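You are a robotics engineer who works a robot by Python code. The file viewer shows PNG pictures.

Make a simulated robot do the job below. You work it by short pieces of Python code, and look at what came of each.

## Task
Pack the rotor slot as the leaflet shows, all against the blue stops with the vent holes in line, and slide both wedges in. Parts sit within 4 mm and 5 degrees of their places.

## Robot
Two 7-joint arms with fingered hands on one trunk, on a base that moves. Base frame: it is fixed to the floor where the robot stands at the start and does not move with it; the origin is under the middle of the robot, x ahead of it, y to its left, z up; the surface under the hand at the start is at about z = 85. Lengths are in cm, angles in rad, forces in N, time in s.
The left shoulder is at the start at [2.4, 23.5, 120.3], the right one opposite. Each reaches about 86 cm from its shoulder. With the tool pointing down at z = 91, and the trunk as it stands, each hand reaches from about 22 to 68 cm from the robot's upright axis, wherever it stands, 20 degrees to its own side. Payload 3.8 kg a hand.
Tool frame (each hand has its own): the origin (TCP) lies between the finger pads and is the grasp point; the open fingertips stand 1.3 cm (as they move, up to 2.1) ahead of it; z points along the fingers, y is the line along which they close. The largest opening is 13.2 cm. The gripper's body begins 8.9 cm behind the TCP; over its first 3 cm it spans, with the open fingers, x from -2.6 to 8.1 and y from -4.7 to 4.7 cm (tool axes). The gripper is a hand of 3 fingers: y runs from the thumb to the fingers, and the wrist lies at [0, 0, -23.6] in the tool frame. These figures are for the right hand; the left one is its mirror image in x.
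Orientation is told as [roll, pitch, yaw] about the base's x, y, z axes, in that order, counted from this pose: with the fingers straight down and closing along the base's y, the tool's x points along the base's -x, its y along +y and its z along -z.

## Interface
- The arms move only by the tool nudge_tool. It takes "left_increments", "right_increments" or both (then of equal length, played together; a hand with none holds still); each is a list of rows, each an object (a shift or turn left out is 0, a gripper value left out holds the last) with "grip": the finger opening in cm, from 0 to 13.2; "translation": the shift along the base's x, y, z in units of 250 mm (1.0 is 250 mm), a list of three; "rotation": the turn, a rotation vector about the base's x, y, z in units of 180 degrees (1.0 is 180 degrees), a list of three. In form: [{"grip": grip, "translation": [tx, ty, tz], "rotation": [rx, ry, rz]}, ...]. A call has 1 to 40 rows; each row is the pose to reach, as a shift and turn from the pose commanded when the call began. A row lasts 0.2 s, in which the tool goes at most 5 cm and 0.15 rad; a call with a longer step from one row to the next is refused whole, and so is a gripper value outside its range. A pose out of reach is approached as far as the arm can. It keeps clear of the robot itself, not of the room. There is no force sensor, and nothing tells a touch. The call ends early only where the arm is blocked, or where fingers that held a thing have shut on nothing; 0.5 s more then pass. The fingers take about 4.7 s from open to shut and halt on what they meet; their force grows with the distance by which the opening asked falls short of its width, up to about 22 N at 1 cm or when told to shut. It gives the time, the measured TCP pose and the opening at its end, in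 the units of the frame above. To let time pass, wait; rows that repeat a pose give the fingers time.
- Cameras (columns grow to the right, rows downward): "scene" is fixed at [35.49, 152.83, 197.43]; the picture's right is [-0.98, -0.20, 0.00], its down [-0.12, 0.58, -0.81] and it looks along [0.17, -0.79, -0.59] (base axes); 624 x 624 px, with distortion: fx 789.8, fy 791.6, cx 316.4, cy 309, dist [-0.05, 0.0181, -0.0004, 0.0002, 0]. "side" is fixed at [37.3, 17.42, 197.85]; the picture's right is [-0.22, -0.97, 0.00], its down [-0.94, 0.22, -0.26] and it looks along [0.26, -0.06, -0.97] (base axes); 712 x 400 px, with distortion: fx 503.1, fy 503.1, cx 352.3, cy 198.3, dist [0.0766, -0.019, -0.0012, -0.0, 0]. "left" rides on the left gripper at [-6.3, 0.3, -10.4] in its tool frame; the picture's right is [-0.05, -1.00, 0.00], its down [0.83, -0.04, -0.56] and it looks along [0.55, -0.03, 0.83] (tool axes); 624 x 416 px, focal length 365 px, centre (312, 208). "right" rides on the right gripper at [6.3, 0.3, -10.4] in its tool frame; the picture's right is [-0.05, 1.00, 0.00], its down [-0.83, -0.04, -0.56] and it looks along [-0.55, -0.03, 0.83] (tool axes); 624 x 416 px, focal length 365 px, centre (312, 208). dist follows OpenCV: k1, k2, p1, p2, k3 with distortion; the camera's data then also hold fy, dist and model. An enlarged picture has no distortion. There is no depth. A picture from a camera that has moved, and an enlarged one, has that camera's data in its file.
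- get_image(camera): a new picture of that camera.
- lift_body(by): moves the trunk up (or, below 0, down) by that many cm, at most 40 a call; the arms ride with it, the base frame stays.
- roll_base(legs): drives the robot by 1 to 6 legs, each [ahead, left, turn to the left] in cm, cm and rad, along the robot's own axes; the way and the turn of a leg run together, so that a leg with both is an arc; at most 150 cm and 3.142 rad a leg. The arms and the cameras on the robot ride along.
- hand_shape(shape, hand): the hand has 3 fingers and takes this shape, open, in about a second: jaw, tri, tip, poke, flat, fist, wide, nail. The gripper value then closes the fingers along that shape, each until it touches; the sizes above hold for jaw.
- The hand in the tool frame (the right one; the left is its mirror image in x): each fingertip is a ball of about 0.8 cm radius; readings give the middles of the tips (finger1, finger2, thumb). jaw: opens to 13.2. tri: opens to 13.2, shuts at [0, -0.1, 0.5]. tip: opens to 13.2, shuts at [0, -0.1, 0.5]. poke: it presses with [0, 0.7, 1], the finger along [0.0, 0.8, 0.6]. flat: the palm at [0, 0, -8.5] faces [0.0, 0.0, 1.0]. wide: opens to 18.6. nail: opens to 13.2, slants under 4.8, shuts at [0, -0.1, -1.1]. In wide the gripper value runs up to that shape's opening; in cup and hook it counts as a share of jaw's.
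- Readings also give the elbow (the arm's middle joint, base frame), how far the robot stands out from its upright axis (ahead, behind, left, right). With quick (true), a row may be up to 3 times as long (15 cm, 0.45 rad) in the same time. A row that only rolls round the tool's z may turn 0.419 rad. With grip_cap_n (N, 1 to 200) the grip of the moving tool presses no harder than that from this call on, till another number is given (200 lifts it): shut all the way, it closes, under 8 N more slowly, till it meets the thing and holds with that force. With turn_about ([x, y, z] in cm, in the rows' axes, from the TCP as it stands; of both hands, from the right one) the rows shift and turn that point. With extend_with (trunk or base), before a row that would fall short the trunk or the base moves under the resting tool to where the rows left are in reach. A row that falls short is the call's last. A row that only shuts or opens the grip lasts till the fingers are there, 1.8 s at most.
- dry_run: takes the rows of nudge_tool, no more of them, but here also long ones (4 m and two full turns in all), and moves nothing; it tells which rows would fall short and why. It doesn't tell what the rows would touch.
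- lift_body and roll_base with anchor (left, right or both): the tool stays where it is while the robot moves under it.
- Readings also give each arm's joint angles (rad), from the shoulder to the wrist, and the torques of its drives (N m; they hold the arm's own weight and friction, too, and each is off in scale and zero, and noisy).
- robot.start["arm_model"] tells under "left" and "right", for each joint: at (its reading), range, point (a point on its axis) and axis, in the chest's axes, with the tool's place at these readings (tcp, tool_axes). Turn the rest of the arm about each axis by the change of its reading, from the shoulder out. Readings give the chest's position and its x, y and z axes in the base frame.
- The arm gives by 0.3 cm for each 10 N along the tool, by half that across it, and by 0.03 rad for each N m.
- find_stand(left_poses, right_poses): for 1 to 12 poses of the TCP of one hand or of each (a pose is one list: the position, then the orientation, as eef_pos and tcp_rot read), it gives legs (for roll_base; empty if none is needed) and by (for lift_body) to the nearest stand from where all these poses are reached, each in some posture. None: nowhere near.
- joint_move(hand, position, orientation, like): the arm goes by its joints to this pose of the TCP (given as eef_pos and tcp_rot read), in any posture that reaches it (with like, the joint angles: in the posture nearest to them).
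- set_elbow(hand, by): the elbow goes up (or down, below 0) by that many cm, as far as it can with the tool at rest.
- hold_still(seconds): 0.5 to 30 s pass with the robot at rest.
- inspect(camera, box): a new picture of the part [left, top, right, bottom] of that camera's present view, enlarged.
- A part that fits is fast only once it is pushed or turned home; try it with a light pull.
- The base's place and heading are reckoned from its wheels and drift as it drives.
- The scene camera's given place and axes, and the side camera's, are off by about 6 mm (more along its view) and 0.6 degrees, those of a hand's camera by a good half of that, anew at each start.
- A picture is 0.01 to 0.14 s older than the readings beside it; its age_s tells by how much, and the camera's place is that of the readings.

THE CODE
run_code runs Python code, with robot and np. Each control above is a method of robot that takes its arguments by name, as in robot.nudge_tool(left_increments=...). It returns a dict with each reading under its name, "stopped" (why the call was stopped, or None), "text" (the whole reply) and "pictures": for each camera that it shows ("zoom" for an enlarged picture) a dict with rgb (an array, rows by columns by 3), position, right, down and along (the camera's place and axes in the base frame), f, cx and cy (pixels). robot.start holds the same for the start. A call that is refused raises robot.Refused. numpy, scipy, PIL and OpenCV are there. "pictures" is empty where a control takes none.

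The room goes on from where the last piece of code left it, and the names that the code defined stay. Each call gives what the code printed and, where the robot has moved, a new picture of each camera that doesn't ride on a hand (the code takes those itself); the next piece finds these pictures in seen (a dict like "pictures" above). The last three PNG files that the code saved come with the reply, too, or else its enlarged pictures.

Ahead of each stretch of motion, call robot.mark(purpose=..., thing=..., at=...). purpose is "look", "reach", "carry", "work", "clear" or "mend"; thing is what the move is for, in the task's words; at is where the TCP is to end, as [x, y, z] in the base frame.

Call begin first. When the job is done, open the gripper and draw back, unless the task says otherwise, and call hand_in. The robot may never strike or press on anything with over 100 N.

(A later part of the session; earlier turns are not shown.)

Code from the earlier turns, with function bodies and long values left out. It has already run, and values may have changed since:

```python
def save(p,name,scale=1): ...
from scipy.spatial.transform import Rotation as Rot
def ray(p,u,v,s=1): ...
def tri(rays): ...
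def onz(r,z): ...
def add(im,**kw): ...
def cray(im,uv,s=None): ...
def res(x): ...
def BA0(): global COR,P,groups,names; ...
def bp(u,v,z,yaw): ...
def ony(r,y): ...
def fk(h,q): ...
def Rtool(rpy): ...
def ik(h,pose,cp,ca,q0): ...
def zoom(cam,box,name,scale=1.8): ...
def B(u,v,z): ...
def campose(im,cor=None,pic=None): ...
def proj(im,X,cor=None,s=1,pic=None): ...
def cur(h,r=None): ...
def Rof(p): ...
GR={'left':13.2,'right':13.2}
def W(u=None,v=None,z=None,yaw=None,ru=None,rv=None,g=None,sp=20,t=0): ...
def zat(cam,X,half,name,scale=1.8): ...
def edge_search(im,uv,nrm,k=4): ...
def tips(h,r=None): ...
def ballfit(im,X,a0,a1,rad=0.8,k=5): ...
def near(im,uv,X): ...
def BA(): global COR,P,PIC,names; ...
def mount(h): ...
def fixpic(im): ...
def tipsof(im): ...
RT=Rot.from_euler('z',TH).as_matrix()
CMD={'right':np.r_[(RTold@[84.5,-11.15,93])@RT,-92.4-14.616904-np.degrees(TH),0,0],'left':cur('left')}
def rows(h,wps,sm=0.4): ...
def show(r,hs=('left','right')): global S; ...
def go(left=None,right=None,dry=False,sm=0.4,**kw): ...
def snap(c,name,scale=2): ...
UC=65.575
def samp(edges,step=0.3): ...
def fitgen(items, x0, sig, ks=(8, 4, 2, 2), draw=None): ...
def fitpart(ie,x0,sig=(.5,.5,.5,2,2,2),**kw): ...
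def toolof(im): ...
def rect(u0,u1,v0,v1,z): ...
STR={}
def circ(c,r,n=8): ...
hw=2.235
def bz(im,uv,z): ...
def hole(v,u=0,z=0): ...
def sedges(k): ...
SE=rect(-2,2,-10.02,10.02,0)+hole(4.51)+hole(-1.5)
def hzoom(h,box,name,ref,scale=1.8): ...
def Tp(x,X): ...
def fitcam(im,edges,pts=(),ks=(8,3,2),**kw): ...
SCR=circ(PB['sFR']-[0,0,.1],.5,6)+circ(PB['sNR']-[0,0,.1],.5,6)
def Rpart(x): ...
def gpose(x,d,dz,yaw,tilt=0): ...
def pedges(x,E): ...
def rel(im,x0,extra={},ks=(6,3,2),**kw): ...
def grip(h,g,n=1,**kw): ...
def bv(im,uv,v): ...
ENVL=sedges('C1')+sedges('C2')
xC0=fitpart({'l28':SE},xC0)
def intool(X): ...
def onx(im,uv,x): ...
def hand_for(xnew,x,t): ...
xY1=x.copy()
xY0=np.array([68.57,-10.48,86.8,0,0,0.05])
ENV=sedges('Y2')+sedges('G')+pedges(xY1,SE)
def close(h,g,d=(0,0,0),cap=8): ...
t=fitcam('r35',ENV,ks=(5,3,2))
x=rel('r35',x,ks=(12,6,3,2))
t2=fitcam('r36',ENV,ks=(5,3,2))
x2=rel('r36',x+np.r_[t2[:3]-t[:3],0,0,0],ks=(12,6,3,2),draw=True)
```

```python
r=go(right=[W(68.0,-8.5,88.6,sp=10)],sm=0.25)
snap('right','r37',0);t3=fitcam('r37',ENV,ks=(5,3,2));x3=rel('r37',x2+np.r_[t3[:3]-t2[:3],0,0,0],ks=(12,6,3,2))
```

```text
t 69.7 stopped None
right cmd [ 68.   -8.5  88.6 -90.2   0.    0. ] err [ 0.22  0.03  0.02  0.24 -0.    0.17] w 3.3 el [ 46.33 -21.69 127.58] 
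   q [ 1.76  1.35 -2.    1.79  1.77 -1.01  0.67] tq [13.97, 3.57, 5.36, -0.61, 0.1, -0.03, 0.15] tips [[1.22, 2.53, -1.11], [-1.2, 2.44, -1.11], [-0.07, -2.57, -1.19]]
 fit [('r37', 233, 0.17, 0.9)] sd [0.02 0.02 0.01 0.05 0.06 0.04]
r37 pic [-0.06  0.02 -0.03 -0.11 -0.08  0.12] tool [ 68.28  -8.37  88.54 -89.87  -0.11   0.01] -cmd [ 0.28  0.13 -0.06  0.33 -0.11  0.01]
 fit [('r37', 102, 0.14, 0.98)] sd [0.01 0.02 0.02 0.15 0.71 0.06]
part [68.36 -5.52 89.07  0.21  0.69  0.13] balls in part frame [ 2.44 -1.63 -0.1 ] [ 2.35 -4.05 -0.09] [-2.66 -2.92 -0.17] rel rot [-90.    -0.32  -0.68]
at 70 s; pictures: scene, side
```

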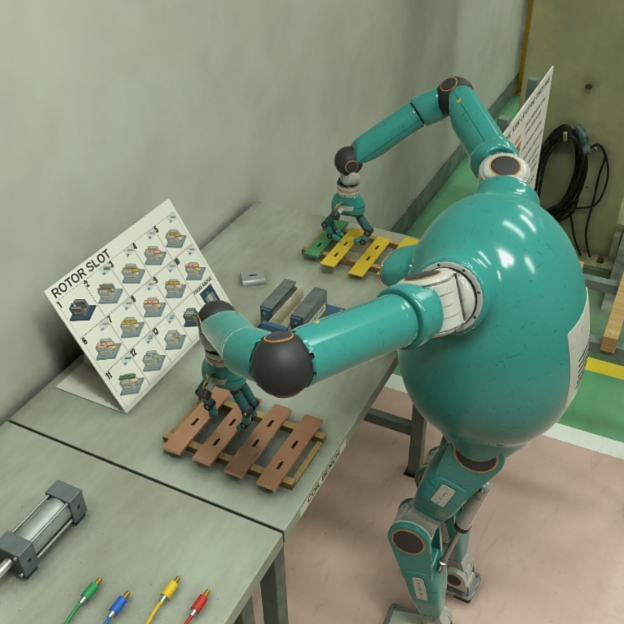

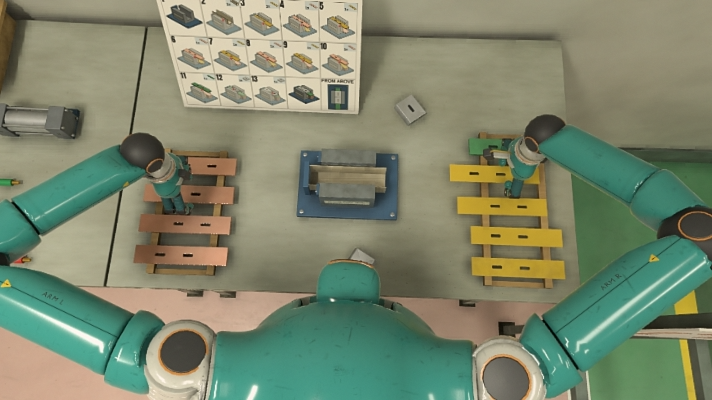

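```python
CMD['right'][:3]+=[0.17,0.07,0]
r=go(right=[W(65.45,2,93.2,-90.3,0,-0.5),W(v=16.9,z=93.1,sp=14),W(z=92.6,sp=4)],sm=0.5)
COREB=[((60.09,21.6,94.435),(60.09,26,94.435)),((71.055,21.6,94.435),(71.055,26,94.435)),((60.09,21.6,94.435),(62.9,21.6,94.435)),((68.3,21.6,94.435),(71.055,21.6,94.435))]+SCR
snap('right','r38',0);t=fitcam('r38',COREB+ENV,ks=(6,3,2))
zat('side',(UC,22,93),70,'s38',0)
x=rel('r38',x3+np.r_[t[:3]-t3[:3],0,-.5,-.1],extra={'s38':SE},ks=(8,4,2),draw=True)
def linerfit(im):
    return fitgen([(im,[((hw,-8,4.2),(hw,8.3,4.2))],lambda x,X:proj(im,Tp(np.array([x[0],27.62,88.25,0,0,x[1]]),X)))],[65.5,0],[.2,1],ks=(4,2))
print('liner',linerfit('s6'))
```

```text
t 72.4 stopped None
right cmd [ 65.45  16.9   92.6  -90.3    0.    -0.5 ] err [ 0.14 -0.03  0.07  0.22  0.17 -0.07] w 3.29 el [ 55.52  -8.06 129.89] 
   q [ 1.93  0.85 -1.85  1.9   1.78 -1.07  1.32] tq [15.31, 4.44, 5.32, -0.72, 0.03, 0.09, 0.21] tips [[1.22, 2.53, -1.11], [-1.2, 2.44, -1.11], [-0.07, -2.57, -1.19]]
 fit [('r38', 305, 0.19, 0.93)] sd [0.02 0.01 0.02 0.04 0.06 0.03]
r38 pic [-0.11  0.11 -0.04 -0.17 -0.01  0.18] tool [ 65.48  16.95  92.58 -89.84   0.01  -0.61] -cmd [ 0.03  0.05 -0.02  0.46  0.01 -0.11]
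 fit [('r38', 101, 0.19, 0.91), ('s38', 164, 0.16, 0.93)] sd [0.   0.01 0.02 0.13 0.41 0.05]
part [65.56 19.78 93.13  0.39 -0.25  0.11] balls in part frame [ 2.44 -1.61 -0.12] [ 2.35 -4.03 -0.1 ] [-2.66 -2.91 -0.16] rel rot [-89.95  -0.38  -0.36]
 fit [('s6', 38, 0.08, 1.0)] sd [0.01 0.13]
liner [65.54 -0.01]
at 72 s; pictures: scene, side, ov_r38.png, ov_s38.png
```

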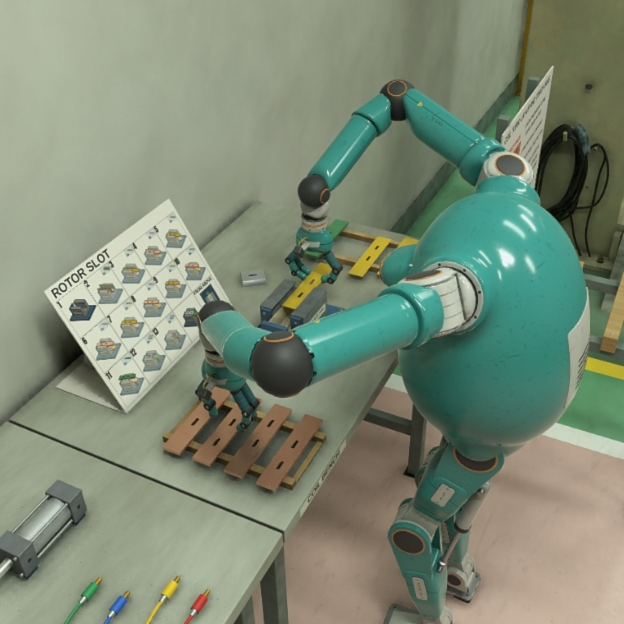

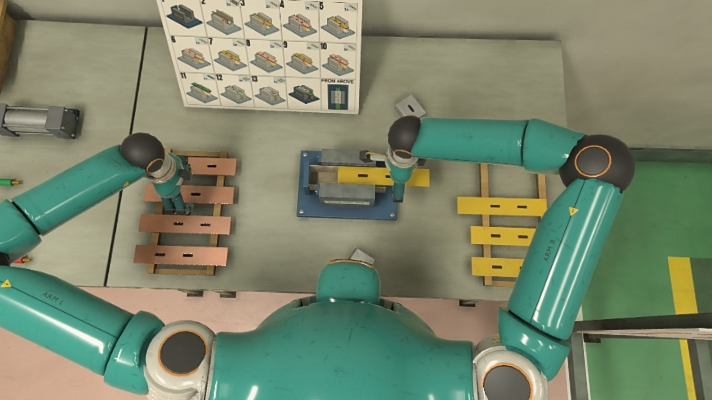

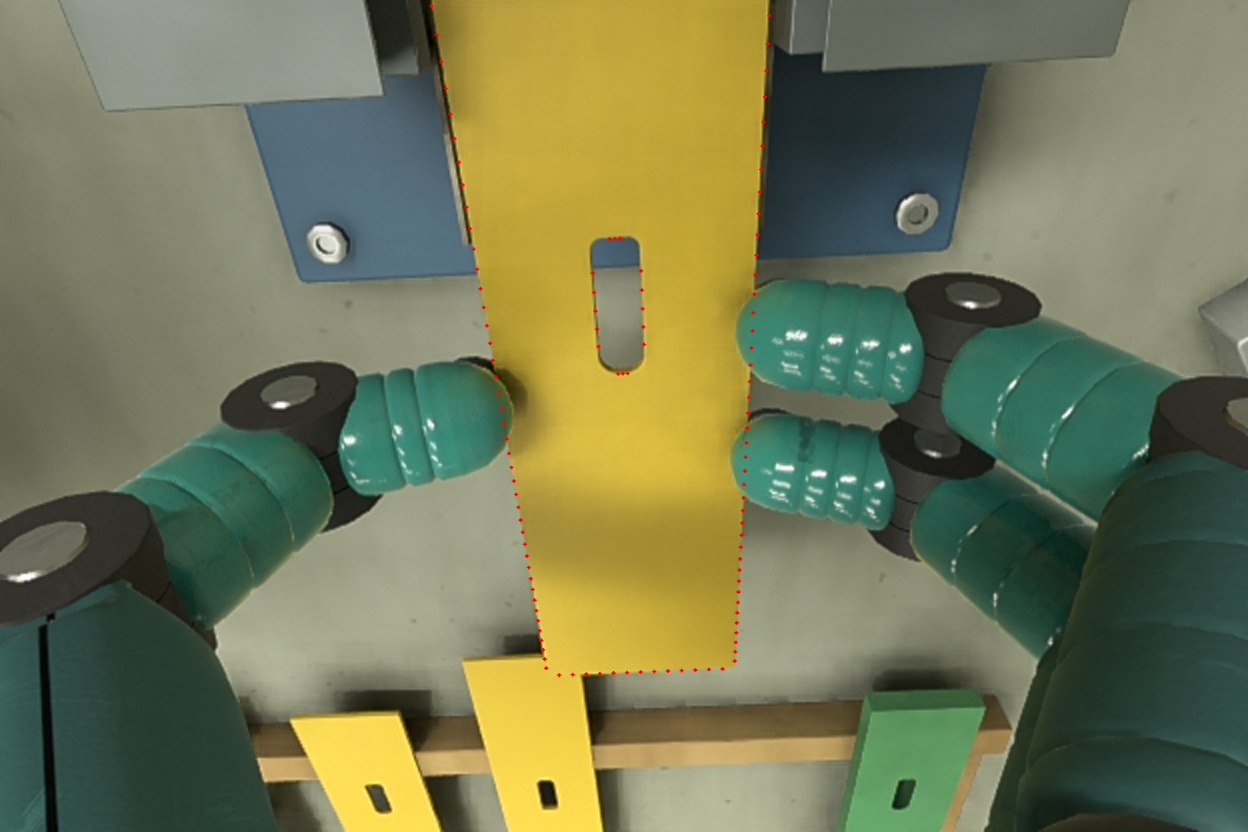

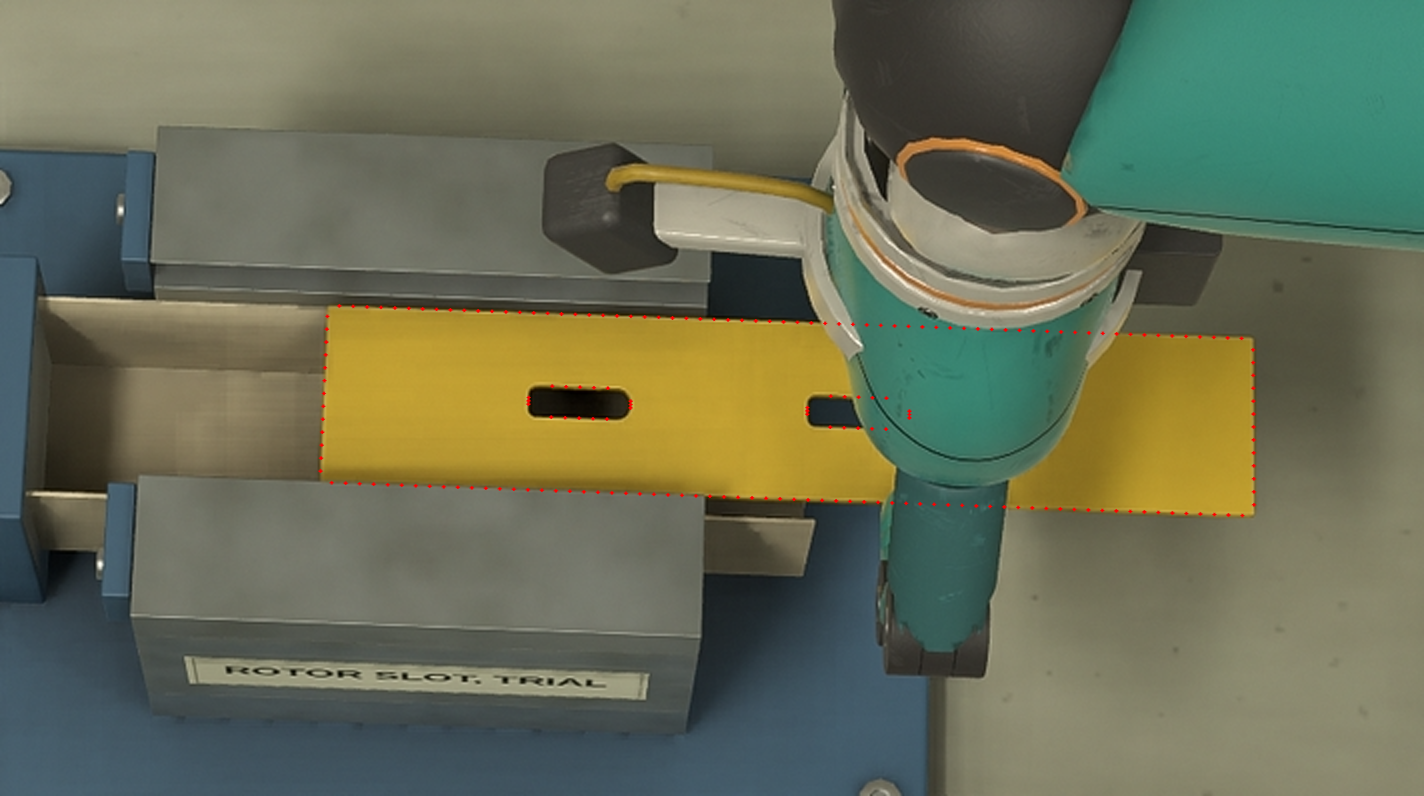

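```python
r=go(right=[W(65.41,16.9,92.0,sp=3),W(65.41,17.0,88.1,ru=-0.3,sp=7)],sm=0.25)
snap('right','r39',0);t2=fitcam('r39',COREB+ENV,ks=(6,3,2))
zat('side',(UC,22,90),70,'s39',0)
x2=rel('r39',x+np.r_[t2[:3]-t[:3],-.3,0,0],extra={'s39':SE},ks=(8,4,2),draw=True)
```

```text
t 73.9 stopped None
right cmd [ 65.41  17.    88.1  -90.3   -0.3   -0.5 ] err [-0.03  0.04  0.05  0.23  0.01 -0.19] w 3.3 el [ 57.18  -6.83 127.88] 
   q [ 1.87  0.79 -1.91  1.87  1.7  -1.    1.37] tq [16.26, 5.2, 4.73, 0.46, 0.07, 0.09, 0.23] tips [[1.22, 2.53, -1.11], [-1.18, 2.59, -1.02], [0.02, -2.49, -1.19]]
 fit [('r39', 53, 0.29, 0.79)] sd [0.07 0.02 0.03 0.12 0.22 0.1 ]
r39 pic [ 0.01  0.08  0.02 -0.16  0.09 -0.01] tool [ 65.37  17.11  88.05 -90.03  -0.47  -0.67] -cmd [-0.04  0.11 -0.05  0.27 -0.17 -0.17]
 fit [('r39', 104, 0.2, 0.96), ('s39', 127, 0.27, 0.77)] sd [0.01 0.01 0.02 0.13 0.58 0.05]
part [65.48 19.94 88.54  0.14 -0.03 -0.15] balls in part frame [ 2.42 -1.61 -0.07] [ 2.49 -4.01 -0.04] [-2.6  -2.82 -0.13] rel rot [-89.88  -0.61  -0.65]
at 74 s; pictures: scene, side, ov_r39.png, ov_s39.png
```

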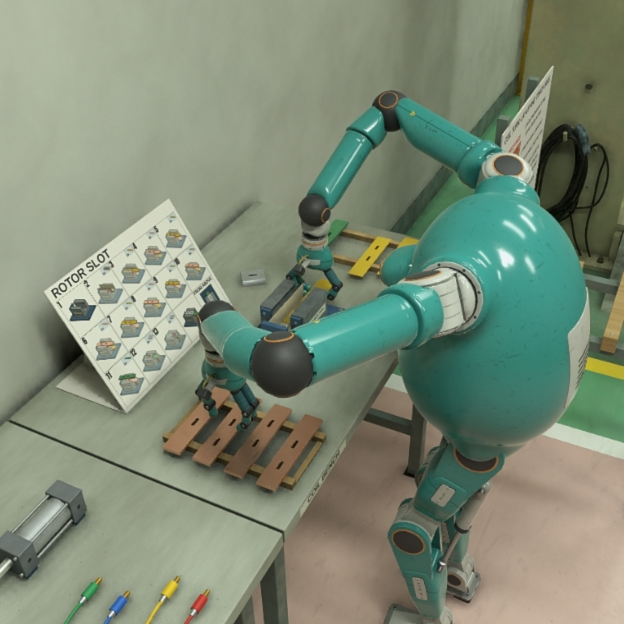

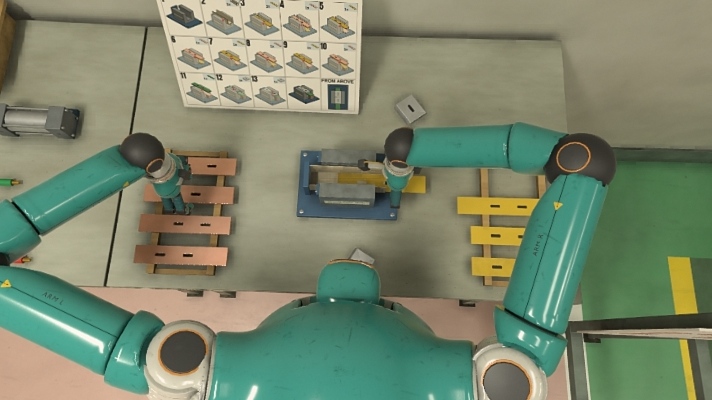

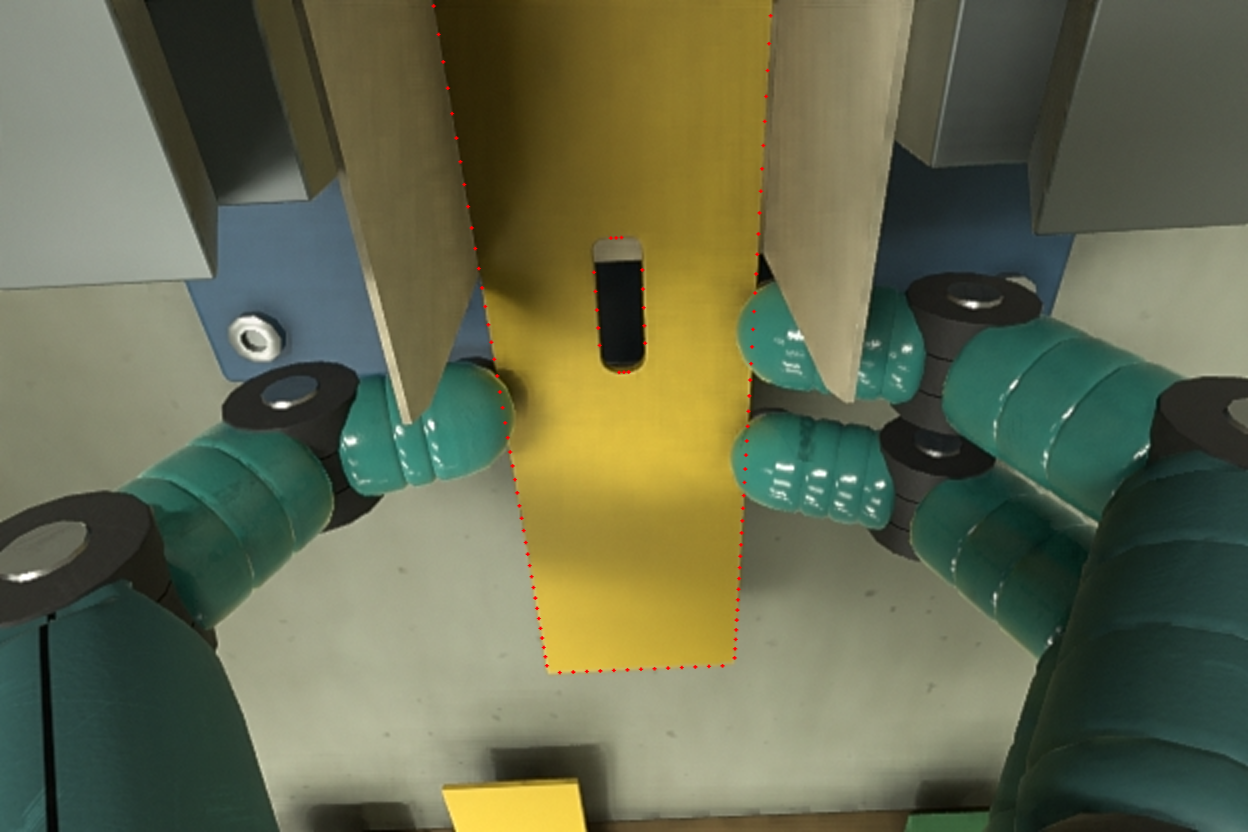

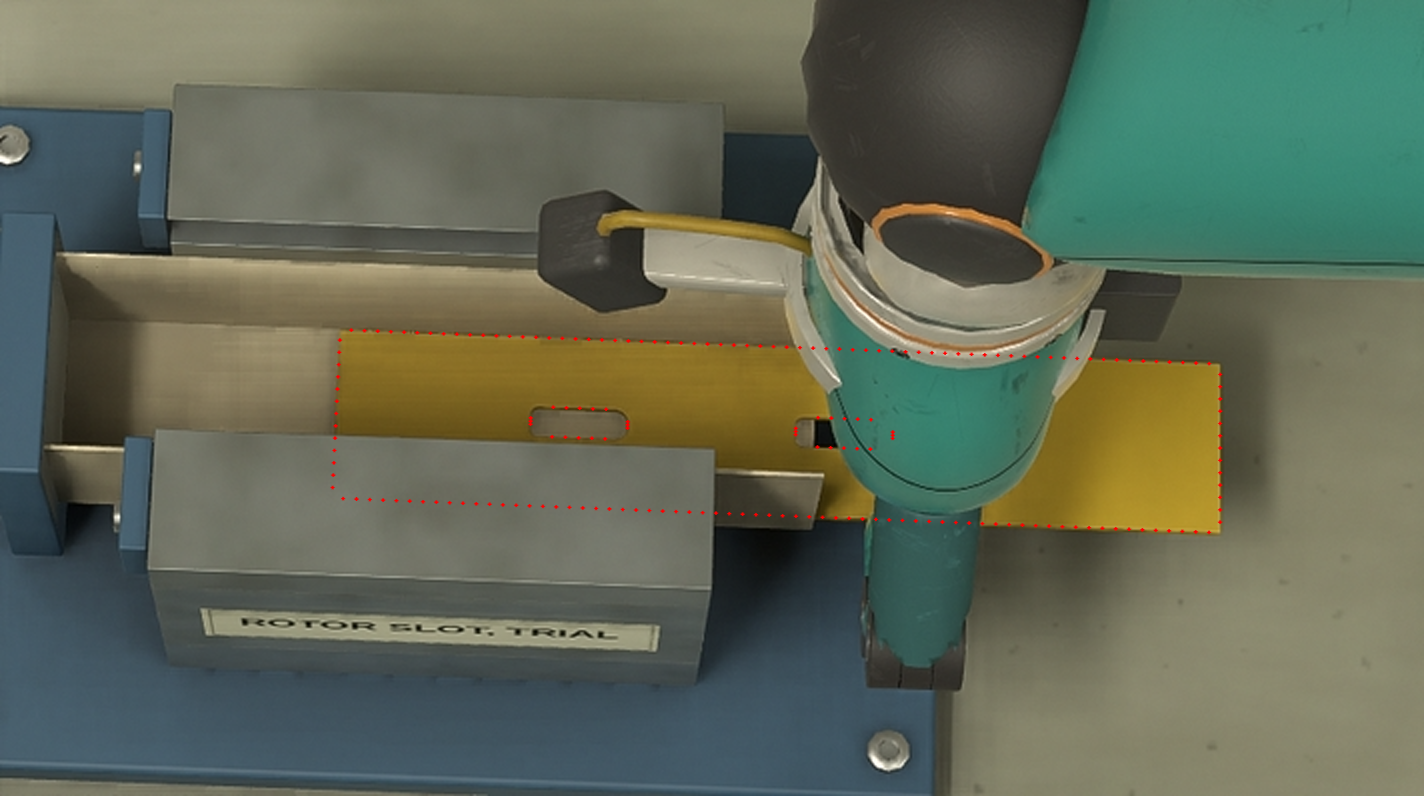

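```python
r=grip('right',4.8)
robot.mark(purpose='work',thing='first yellow strip, against the blue stop',at=B(62.6,14.3,87.35))
r=go(right=[W(65.5,7.2,88.0,ru=0,rv=0,sp=14),W(62.6,7.2,87.35,sp=10),W(v=8.2,sp=5),W(v=13.6,sp=7),W(v=14.3,sp=3)],sm=0.25)
snap('right','r40');t2=fitcam('r40',COREB+ENV,ks=(6,3,2))
zat('side',(UC,26,90),66,'s40',0)
print(fitpart({'s40':SE,'r40':SE},[65.5,26.1,88.54,0,0,0],sig=(.3,.5,.05,.3,.3,1),draw=True))
```

```text
t 75.2 stopped None
right cmd [ 65.41  17.    88.1  -90.3   -0.3   -0.5 ] err [-0.04  0.04  0.07  0.34  0.01 -0.19] w 4.87 el [ 57.    -6.75 127.95] 
   q [ 1.87  0.79 -1.91  1.88  1.7  -1.    1.37] tq [16.01, 4.52, 4.88, -0.15, 0.04, 0.03, 0.23] tips [[1.18, 3.23, -1.15], [-1.21, 3.17, -1.02], [-0.05, -3.32, -1.13]]
t 78.1 stopped None
right cmd [ 62.6   14.3   87.35 -90.3    0.     0.  ] err [-0.01 -0.05  0.01  0.05 -0.23  0.06] w 4.87 el [ 55.74  -9.45 127.72] 
   q [ 1.85  0.88 -1.94  2.    1.62 -0.97  1.42] tq [14.96, 3.86, 5.77, 0.66, -0.04, 0.43, 0.17] tips [[1.18, 3.23, -1.15], [-1.21, 3.17, -1.02], [-0.05, -3.32, -1.13]]
 fit [('r40', 74, 0.37, 0.77)] sd [0.04 0.03 0.03 0.13 0.11 0.08]
r40 pic [-0.07  0.04  0.09  0.06 -0.17 -0.03] tool [ 62.54  14.32  87.4  -90.22  -0.1   -0.09] -cmd [-0.06  0.02  0.05  0.08 -0.1  -0.09]
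 fit [('s40', 127, 0.22, 0.83), ('r40', 13, 0.24, 0.85)] sd [0.01 0.01 0.03 0.24 0.28 0.1 ]
[65.53 26.15 88.59 -0.2  -0.07 -0.15]
at 78 s; pictures: scene, side, r40.png, ov_s40.png, ov_r40.png
```

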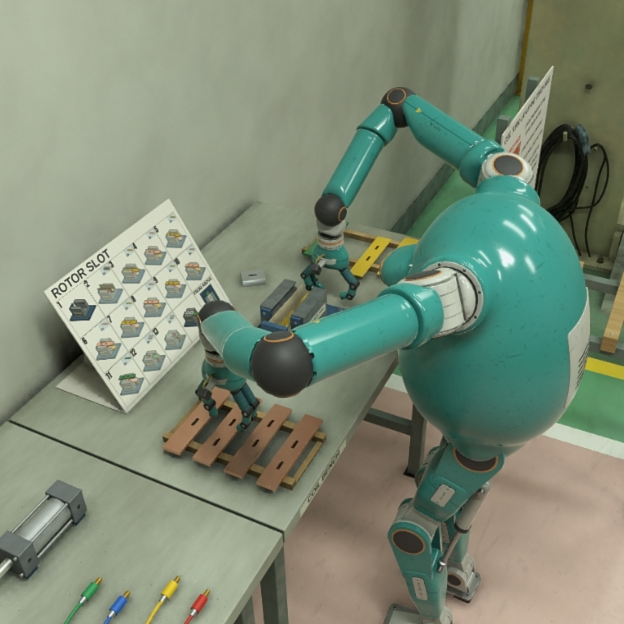

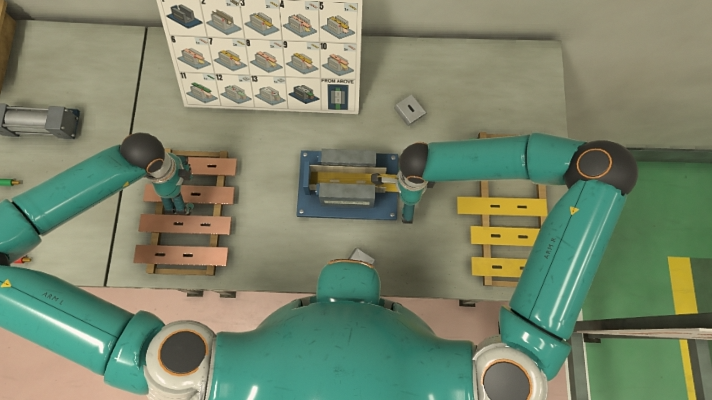

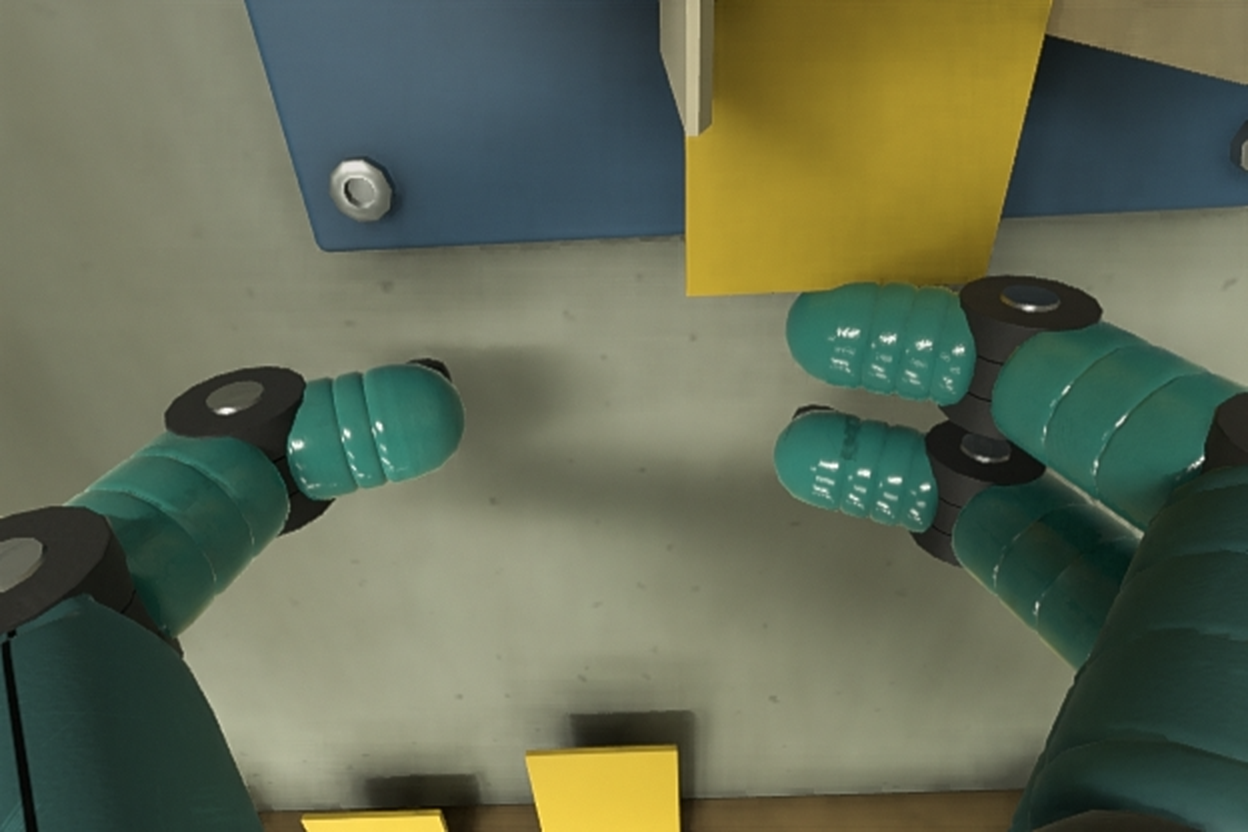

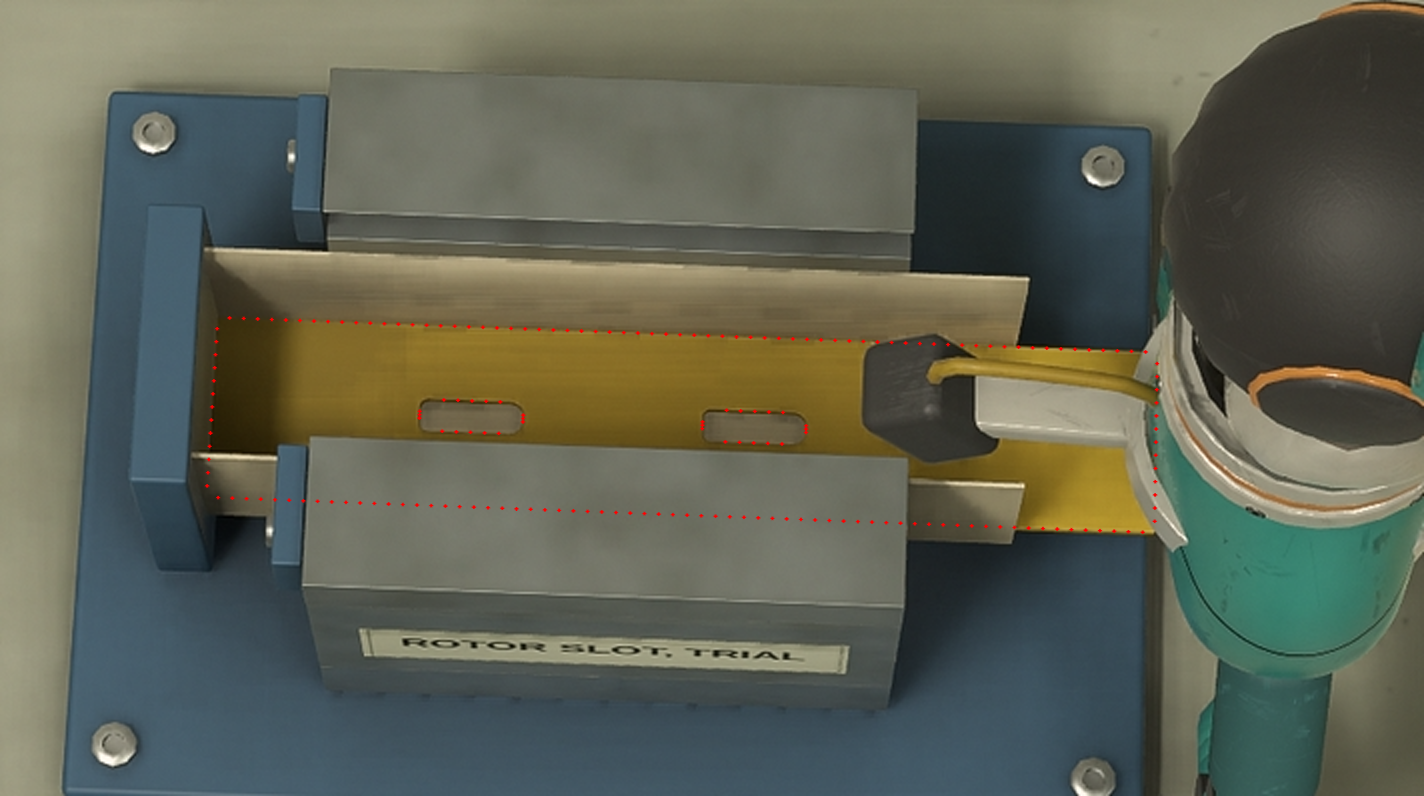

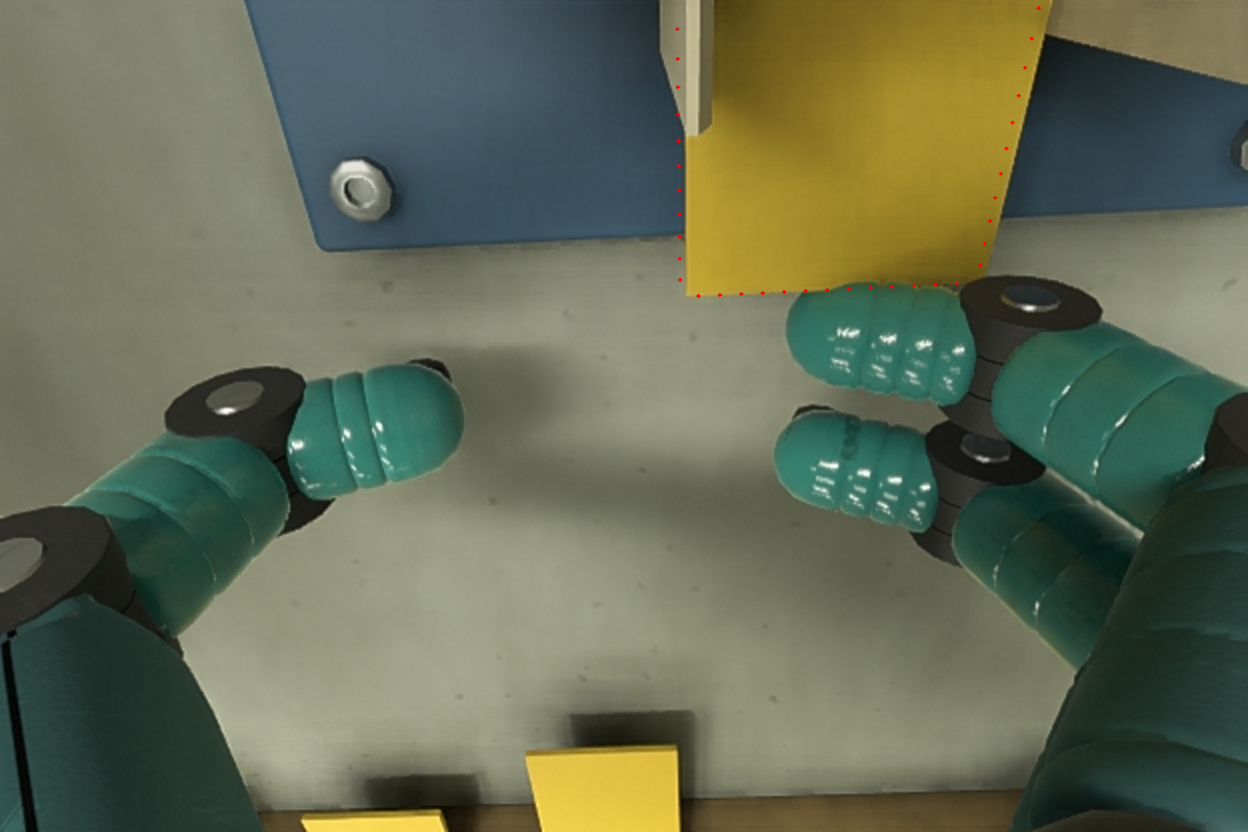

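```python
def W(u=None,v=None,z=None,yaw=None,ru=None,rv=None,g=None,sp=20,t=0,wr=0.72): return dict(p=[u,v,z,yaw,ru,rv],g=g,sp=sp,t=t,wr=wr)
def rows(h,wps,sm=0.4):
    p0=CMD[h].copy();T=[0];Q=[p0];G=[];g=GR[h]
    for w in wps:
        q=np.array([a if b is None else b for a,b in zip(Q[-1],w['p'])],float)
        dt=max(np.linalg.norm(q[:3]-Q[-1][:3])/w['sp'],np.radians(np.linalg.norm(q[3:]-Q[-1][3:]))/w['wr'],w['t'],0.01)
        if w['g'] is not None: g=w['g']
        G.append((T[-1],g));T.append(T[-1]+dt);Q.append(q)
    Q=np.array(Q);n=int(np.ceil((T[-1]+sm)/0.2));out=[]
    for t in np.linspace(0,T[-1]+sm,n+1)[1:]:
        ts=np.linspace(t-sm,t,21);q=np.array([np.interp(ts,T,Q[:,i]).mean() for i in range(6)])
        gg=[g_ for t_,g_ in G if t_<=max(t-sm,0)+1e-9][-1]
        rv=RT@Rot.from_matrix(Rof(q)@Rof(p0).T).as_rotvec()
        out.append({'grip':float(gg),'translation':[float(a) for a in RT@(q[:3]-p0[:3])/25],'rotation':[float(a) for a in rv/np.pi]})
    return out,Q[-1]
robot.mark(purpose='reach',thing='first copper bar',at=B(61.56,63.58,87.25))
r=go(right=[W(v=11.5,z=88,sp=12),W(64,5,92,-40,wr=1.6),W(65.5,-3,92,90,wr=1.6)],left=[W(61.58,63.58,89.5,sp=3),W(z=87.25,sp=3)],sm=0.4)
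xC1=np.r_[STR['C1'],0,0,0.];ENVL=pedges(xC0,SE)+sedges('C2')+sedges('C3')
snap('left','l41',0);t=fitcam('l41',ENVL+sedges('C1'),ks=(5,3,2));x=rel('l41',xC1,draw=True)
```

```text
Traceback (most recent call last):
  File "code61", line 18, in <module>
    r=go(right=[W(v=11.5,z=88,sp=12),W(64,5,92,-40,wr=1.6),W(65.5,-3,92,90,wr=1.6)],left=[W(61.58,63.58,89.5,sp=3),W(z=87.25,sp=3)],sm=0.4)
  File "code22", line 27, in go
    r=robot.nudge_tool(**a,**kw)
Refused: row 3 steps farther than a row can; nothing moved
at 78 s; pictures: scene, side
```

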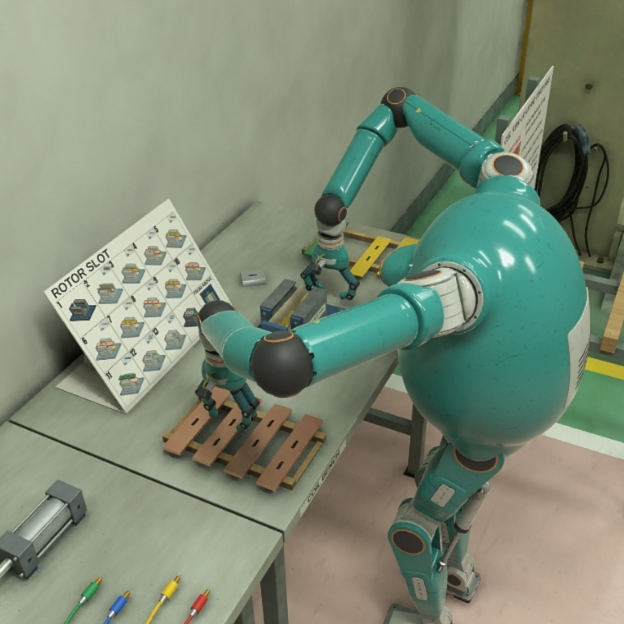

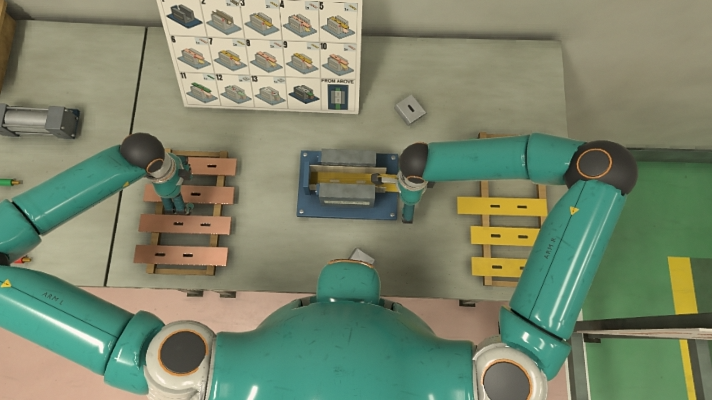

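```python
r=go(right=[W(v=11.5,z=88,sp=12),W(64,3,92,-35)],left=[W(61.58,63.58,89.5,sp=2),W(z=87.25,sp=2)],sm=0.4)
xC1=np.r_[STR['C1'],0,0,0.];ENVL=pedges(xC0,SE)+sedges('C2')+sedges('C3')
snap('left','l41',0);t=fitcam('l41',ENVL+sedges('C1'),ks=(5,3,2));x=rel('l41',xC1,draw=True)
```

```text
t 80.6 stopped None
left cmd [61.58 63.58 87.25 90.    0.    0.  ] err [ 0.04 -0.07  0.15 -0.11 -0.11 -0.06] w 5.16 el [ 39.89  79.61 123.4 ] 
   q [ 1.3   1.55 -1.5   2.02 -1.59  1.15  0.75] tq [8.32, 7.43, 5.0, 0.98, -0.12, -0.18, 0.1] tips [[-1.28, 3.25, 0.44], [1.12, 3.38, 0.47], [-0.01, -3.52, 0.35]]
right cmd [ 64.   3.  92. -35.   0.   0.] err [ 0.12 -0.03  0.03  0.16 -0.01  0.08] w 4.87 el [ 49.   -18.45 129.85] 
   q [ 1.87  1.23 -1.94  2.04  1.71 -1.06  0.11] tq [13.65, 3.06, 5.15, -0.23, 0.12, -0.08, 0.18] tips [[1.18, 3.23, -1.15], [-1.21, 3.17, -1.02], [-0.05, -3.32, -1.13]]
 fit [('l41', 324, 0.15, 0.89)] sd [0.01 0.02 0.01 0.06 0.05 0.04]
l41 pic [ 0.1   0.1  -0.13  0.21  0.33  0.09] tool [61.64 63.66 87.33 90.02  0.05  0.33] -cmd [0.06 0.08 0.08 0.02 0.05 0.33]
 fit [('l41', 144, 0.12, 0.94)] sd [0.01 0.02 0.02 0.12 0.7  0.05]
part [61.57 63.69 87.27  0.04  0.19  0.03] balls in part frame [-3.19  1.25 -0.43] [-3.32 -1.15 -0.4 ] [ 3.58 -0.02 -0.35] rel rot [89.99  0.01  0.14]
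at 81 s; pictures: scene, side, ov_l41.png
```

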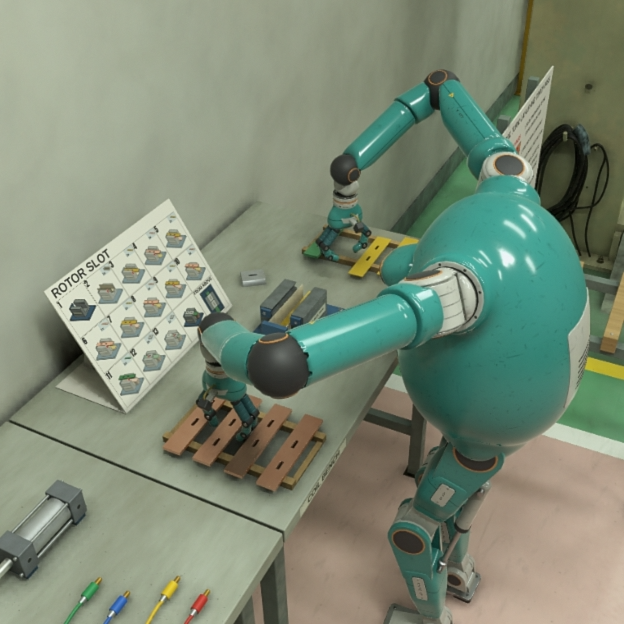

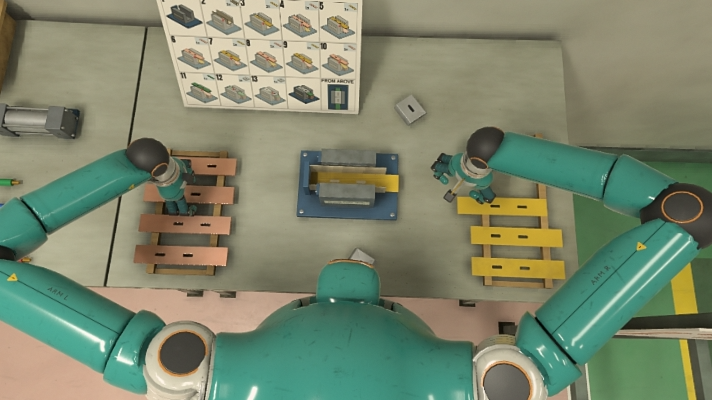

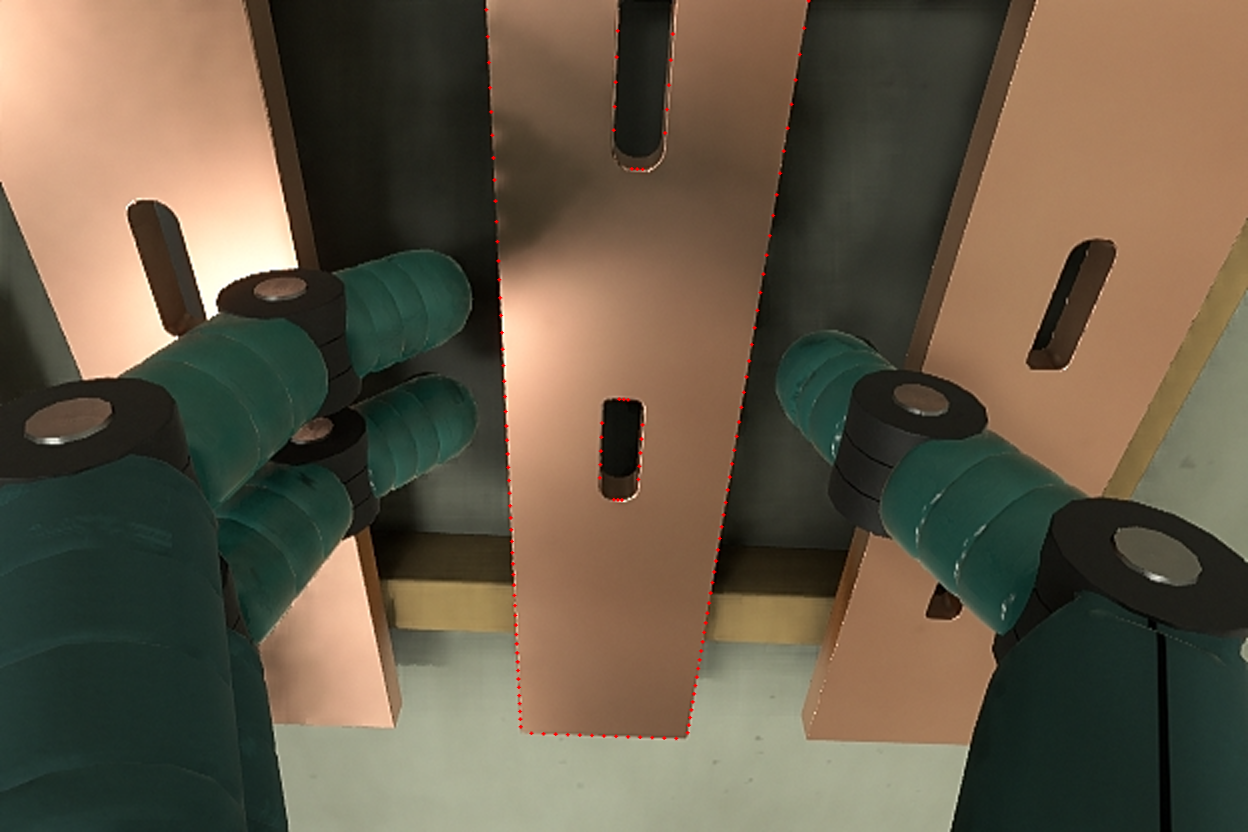

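```python
r=close('left',2.0,(-0.03,-0.06,-0.13),200)
snap('left','l42',0);t=fitcam('l42',ENVL,ks=(5,3,2));x=rel('l42',x)
robot.mark(purpose='carry',thing='first copper bar',at=B(65.5,17,89.4))
r=go(left=[W(z=CMD['left'][2]+1.6,sp=4)],right=[W(64.2,2,92,-20)],sm=0.2)
snap('left','l43',0);t2=fitcam('l43',ENVL,ks=(5,3,2));x2=rel('l43',x+np.r_[t2[:3]-t[:3],0,0,0],ks=(10,5,2))
```

```text
t 81.8 stopped None
left cmd [61.55 63.52 87.12 90.    0.    0.  ] err [ 0.14 -0.19  0.12 -0.11 -0.11 -0.06] w 3.61 el [ 39.89  79.61 123.4 ] 
   q [ 1.3   1.55 -1.5   2.02 -1.59  1.14  0.75] tq [8.58, 7.08, 5.17, 0.89, 0.09, 0.05, 0.03] tips [[-1.25, 2.52, 0.53], [1.22, 2.58, 0.52], [0.02, -2.68, 0.32]]
 fit [('l42', 161, 0.17, 0.89)] sd [0.02 0.02 0.01 0.07 0.08 0.05]
l42 pic [ 0.06  0.13 -0.11  0.2   0.35  0.24] tool [61.64 63.58 87.14 90.09  0.02  0.4 ] -cmd [0.09 0.06 0.02 0.09 0.02 0.4 ]
 fit [('l42', 141, 0.12, 0.98)] sd [0.01 0.02 0.02 0.12 0.67 0.05]
part [61.57 63.67 87.27 -0.01  0.28  0.03] balls in part frame [-2.45  1.16 -0.62] [-2.51 -1.31 -0.59] [ 2.75 -0.1  -0.53] rel rot [90.06  0.03  0.12]
t 82.8 stopped None
left cmd [61.55 63.52 88.72 90.    0.    0.  ] err [ 0.04 -0.04  0.1  -0.11 -0.11 -0.06] w 3.56 el [ 39.42  79.8  123.74] 
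   q [ 1.32  1.58 -1.48  2.03 -1.56  1.18  0.74] tq [10.25, 7.72, 6.19, 0.57, 0.04, -0.12, 0.0] tips [[-1.25, 2.52, 0.53], [1.22, 2.58, 0.52], [0.02, -2.68, 0.32]]
right cmd [ 64.2   2.   92.  -20.    0.    0. ] err [ 0.06 -0.08  0.09  0.23  0.05 -0.2 ] w 4.87 el [ 48.21 -19.41 129.16] 
   q [ 1.85  1.26 -1.92  2.04  1.7  -1.07 -0.18] tq [13.17, 3.21, 4.92, -0.23, -0.03, 0.07, 0.23] tips [[1.18, 3.23, -1.15], [-1.21, 3.17, -1.02], [-0.05, -3.32, -1.13]]
 fit [('l43', 197, 0.15, 0.88)] sd [0.02 0.02 0.01 0.07 0.08 0.05]
l43 pic [ 0.06  0.13 -0.02  0.22  0.36  0.18] tool [61.57 63.67 88.82 90.05  0.04  0.34] -cmd [0.02 0.15 0.1  0.05 0.04 0.34]
 fit [('l43', 141, 0.12, 0.97)] sd [0.01 0.02 0.02 0.12 0.67 0.05]
part [61.5  63.74 88.89  0.51 -0.2  -0.05] balls in part frame [-2.45  1.17 -0.56] [-2.51 -1.3  -0.51] [ 2.75 -0.09 -0.5 ] rel rot [90.09 -0.47  0.54]
at 83 s; pictures: scene, side
```

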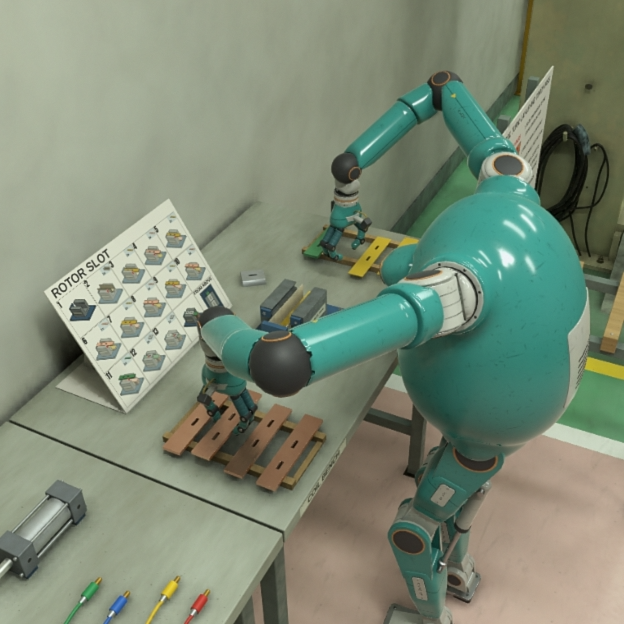

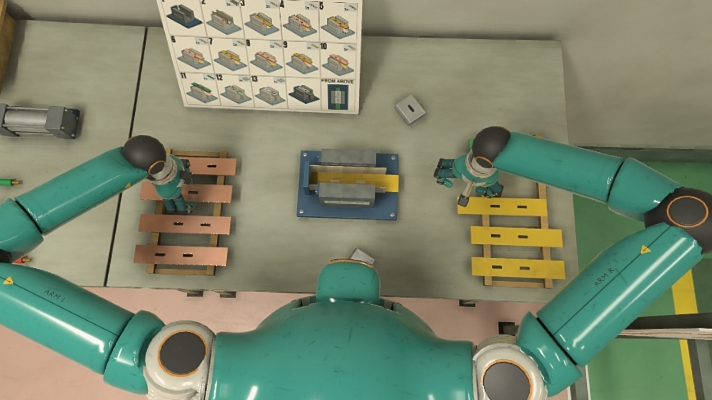

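```python
r=go(left=[W(61.9,61.5,90.6,sp=5)],right=[W(64.5,0.5,92,5)],sm=0.25)
snap('left','l44',0);t3=fitcam('l44',ENVL,ks=(5,3,2));x3=rel('l44',x2+np.r_[t3[:3]-t2[:3],0,0,0],ks=(10,5,2))
```

```text
t 84.2 stopped None
left cmd [61.9 61.5 90.6 90.   0.   0. ] err [ 0.1  -0.3   0.24 -0.11 -0.11 -0.06] w 3.56 el [ 40.41  79.4  124.  ] 
   q [ 1.36  1.55 -1.45  2.06 -1.54  1.23  0.8 ] tq [11.44, 7.64, 6.52, 0.52, 0.06, 0.03, -0.02] tips [[-1.25, 2.52, 0.53], [1.22, 2.58, 0.52], [0.02, -2.68, 0.32]]
right cmd [64.5  0.5 92.   5.   0.   0. ] err [-0.04 -0.1   0.    0.15  0.06 -0.05] w 4.87 el [ 47.7  -20.28 129.28] 
   q [ 1.84  1.3  -1.92  2.03  1.71 -1.08 -0.66] tq [13.06, 2.64, 5.71, -0.09, 0.08, 0.01, 0.21] tips [[1.18, 3.23, -1.15], [-1.21, 3.17, -1.02], [-0.05, -3.32, -1.13]]
 fit [('l44', 188, 0.13, 0.87)] sd [0.03 0.03 0.01 0.1  0.08 0.06]
l44 pic [ 0.04  0.12 -0.08  0.22  0.3   0.17] tool [61.96 61.43 90.71 90.05  0.07  0.32] -cmd [ 0.06 -0.07  0.11  0.05  0.07  0.32]
 fit [('l44', 141, 0.13, 0.93)] sd [0.01 0.02 0.02 0.12 0.68 0.05]
part [61.88 61.51 90.78  0.51 -0.36 -0.04] balls in part frame [-2.45  1.17 -0.55] [-2.51 -1.3  -0.51] [ 2.75 -0.09 -0.51] rel rot [90.09 -0.44  0.68]
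at 84 s; pictures: scene, side
```

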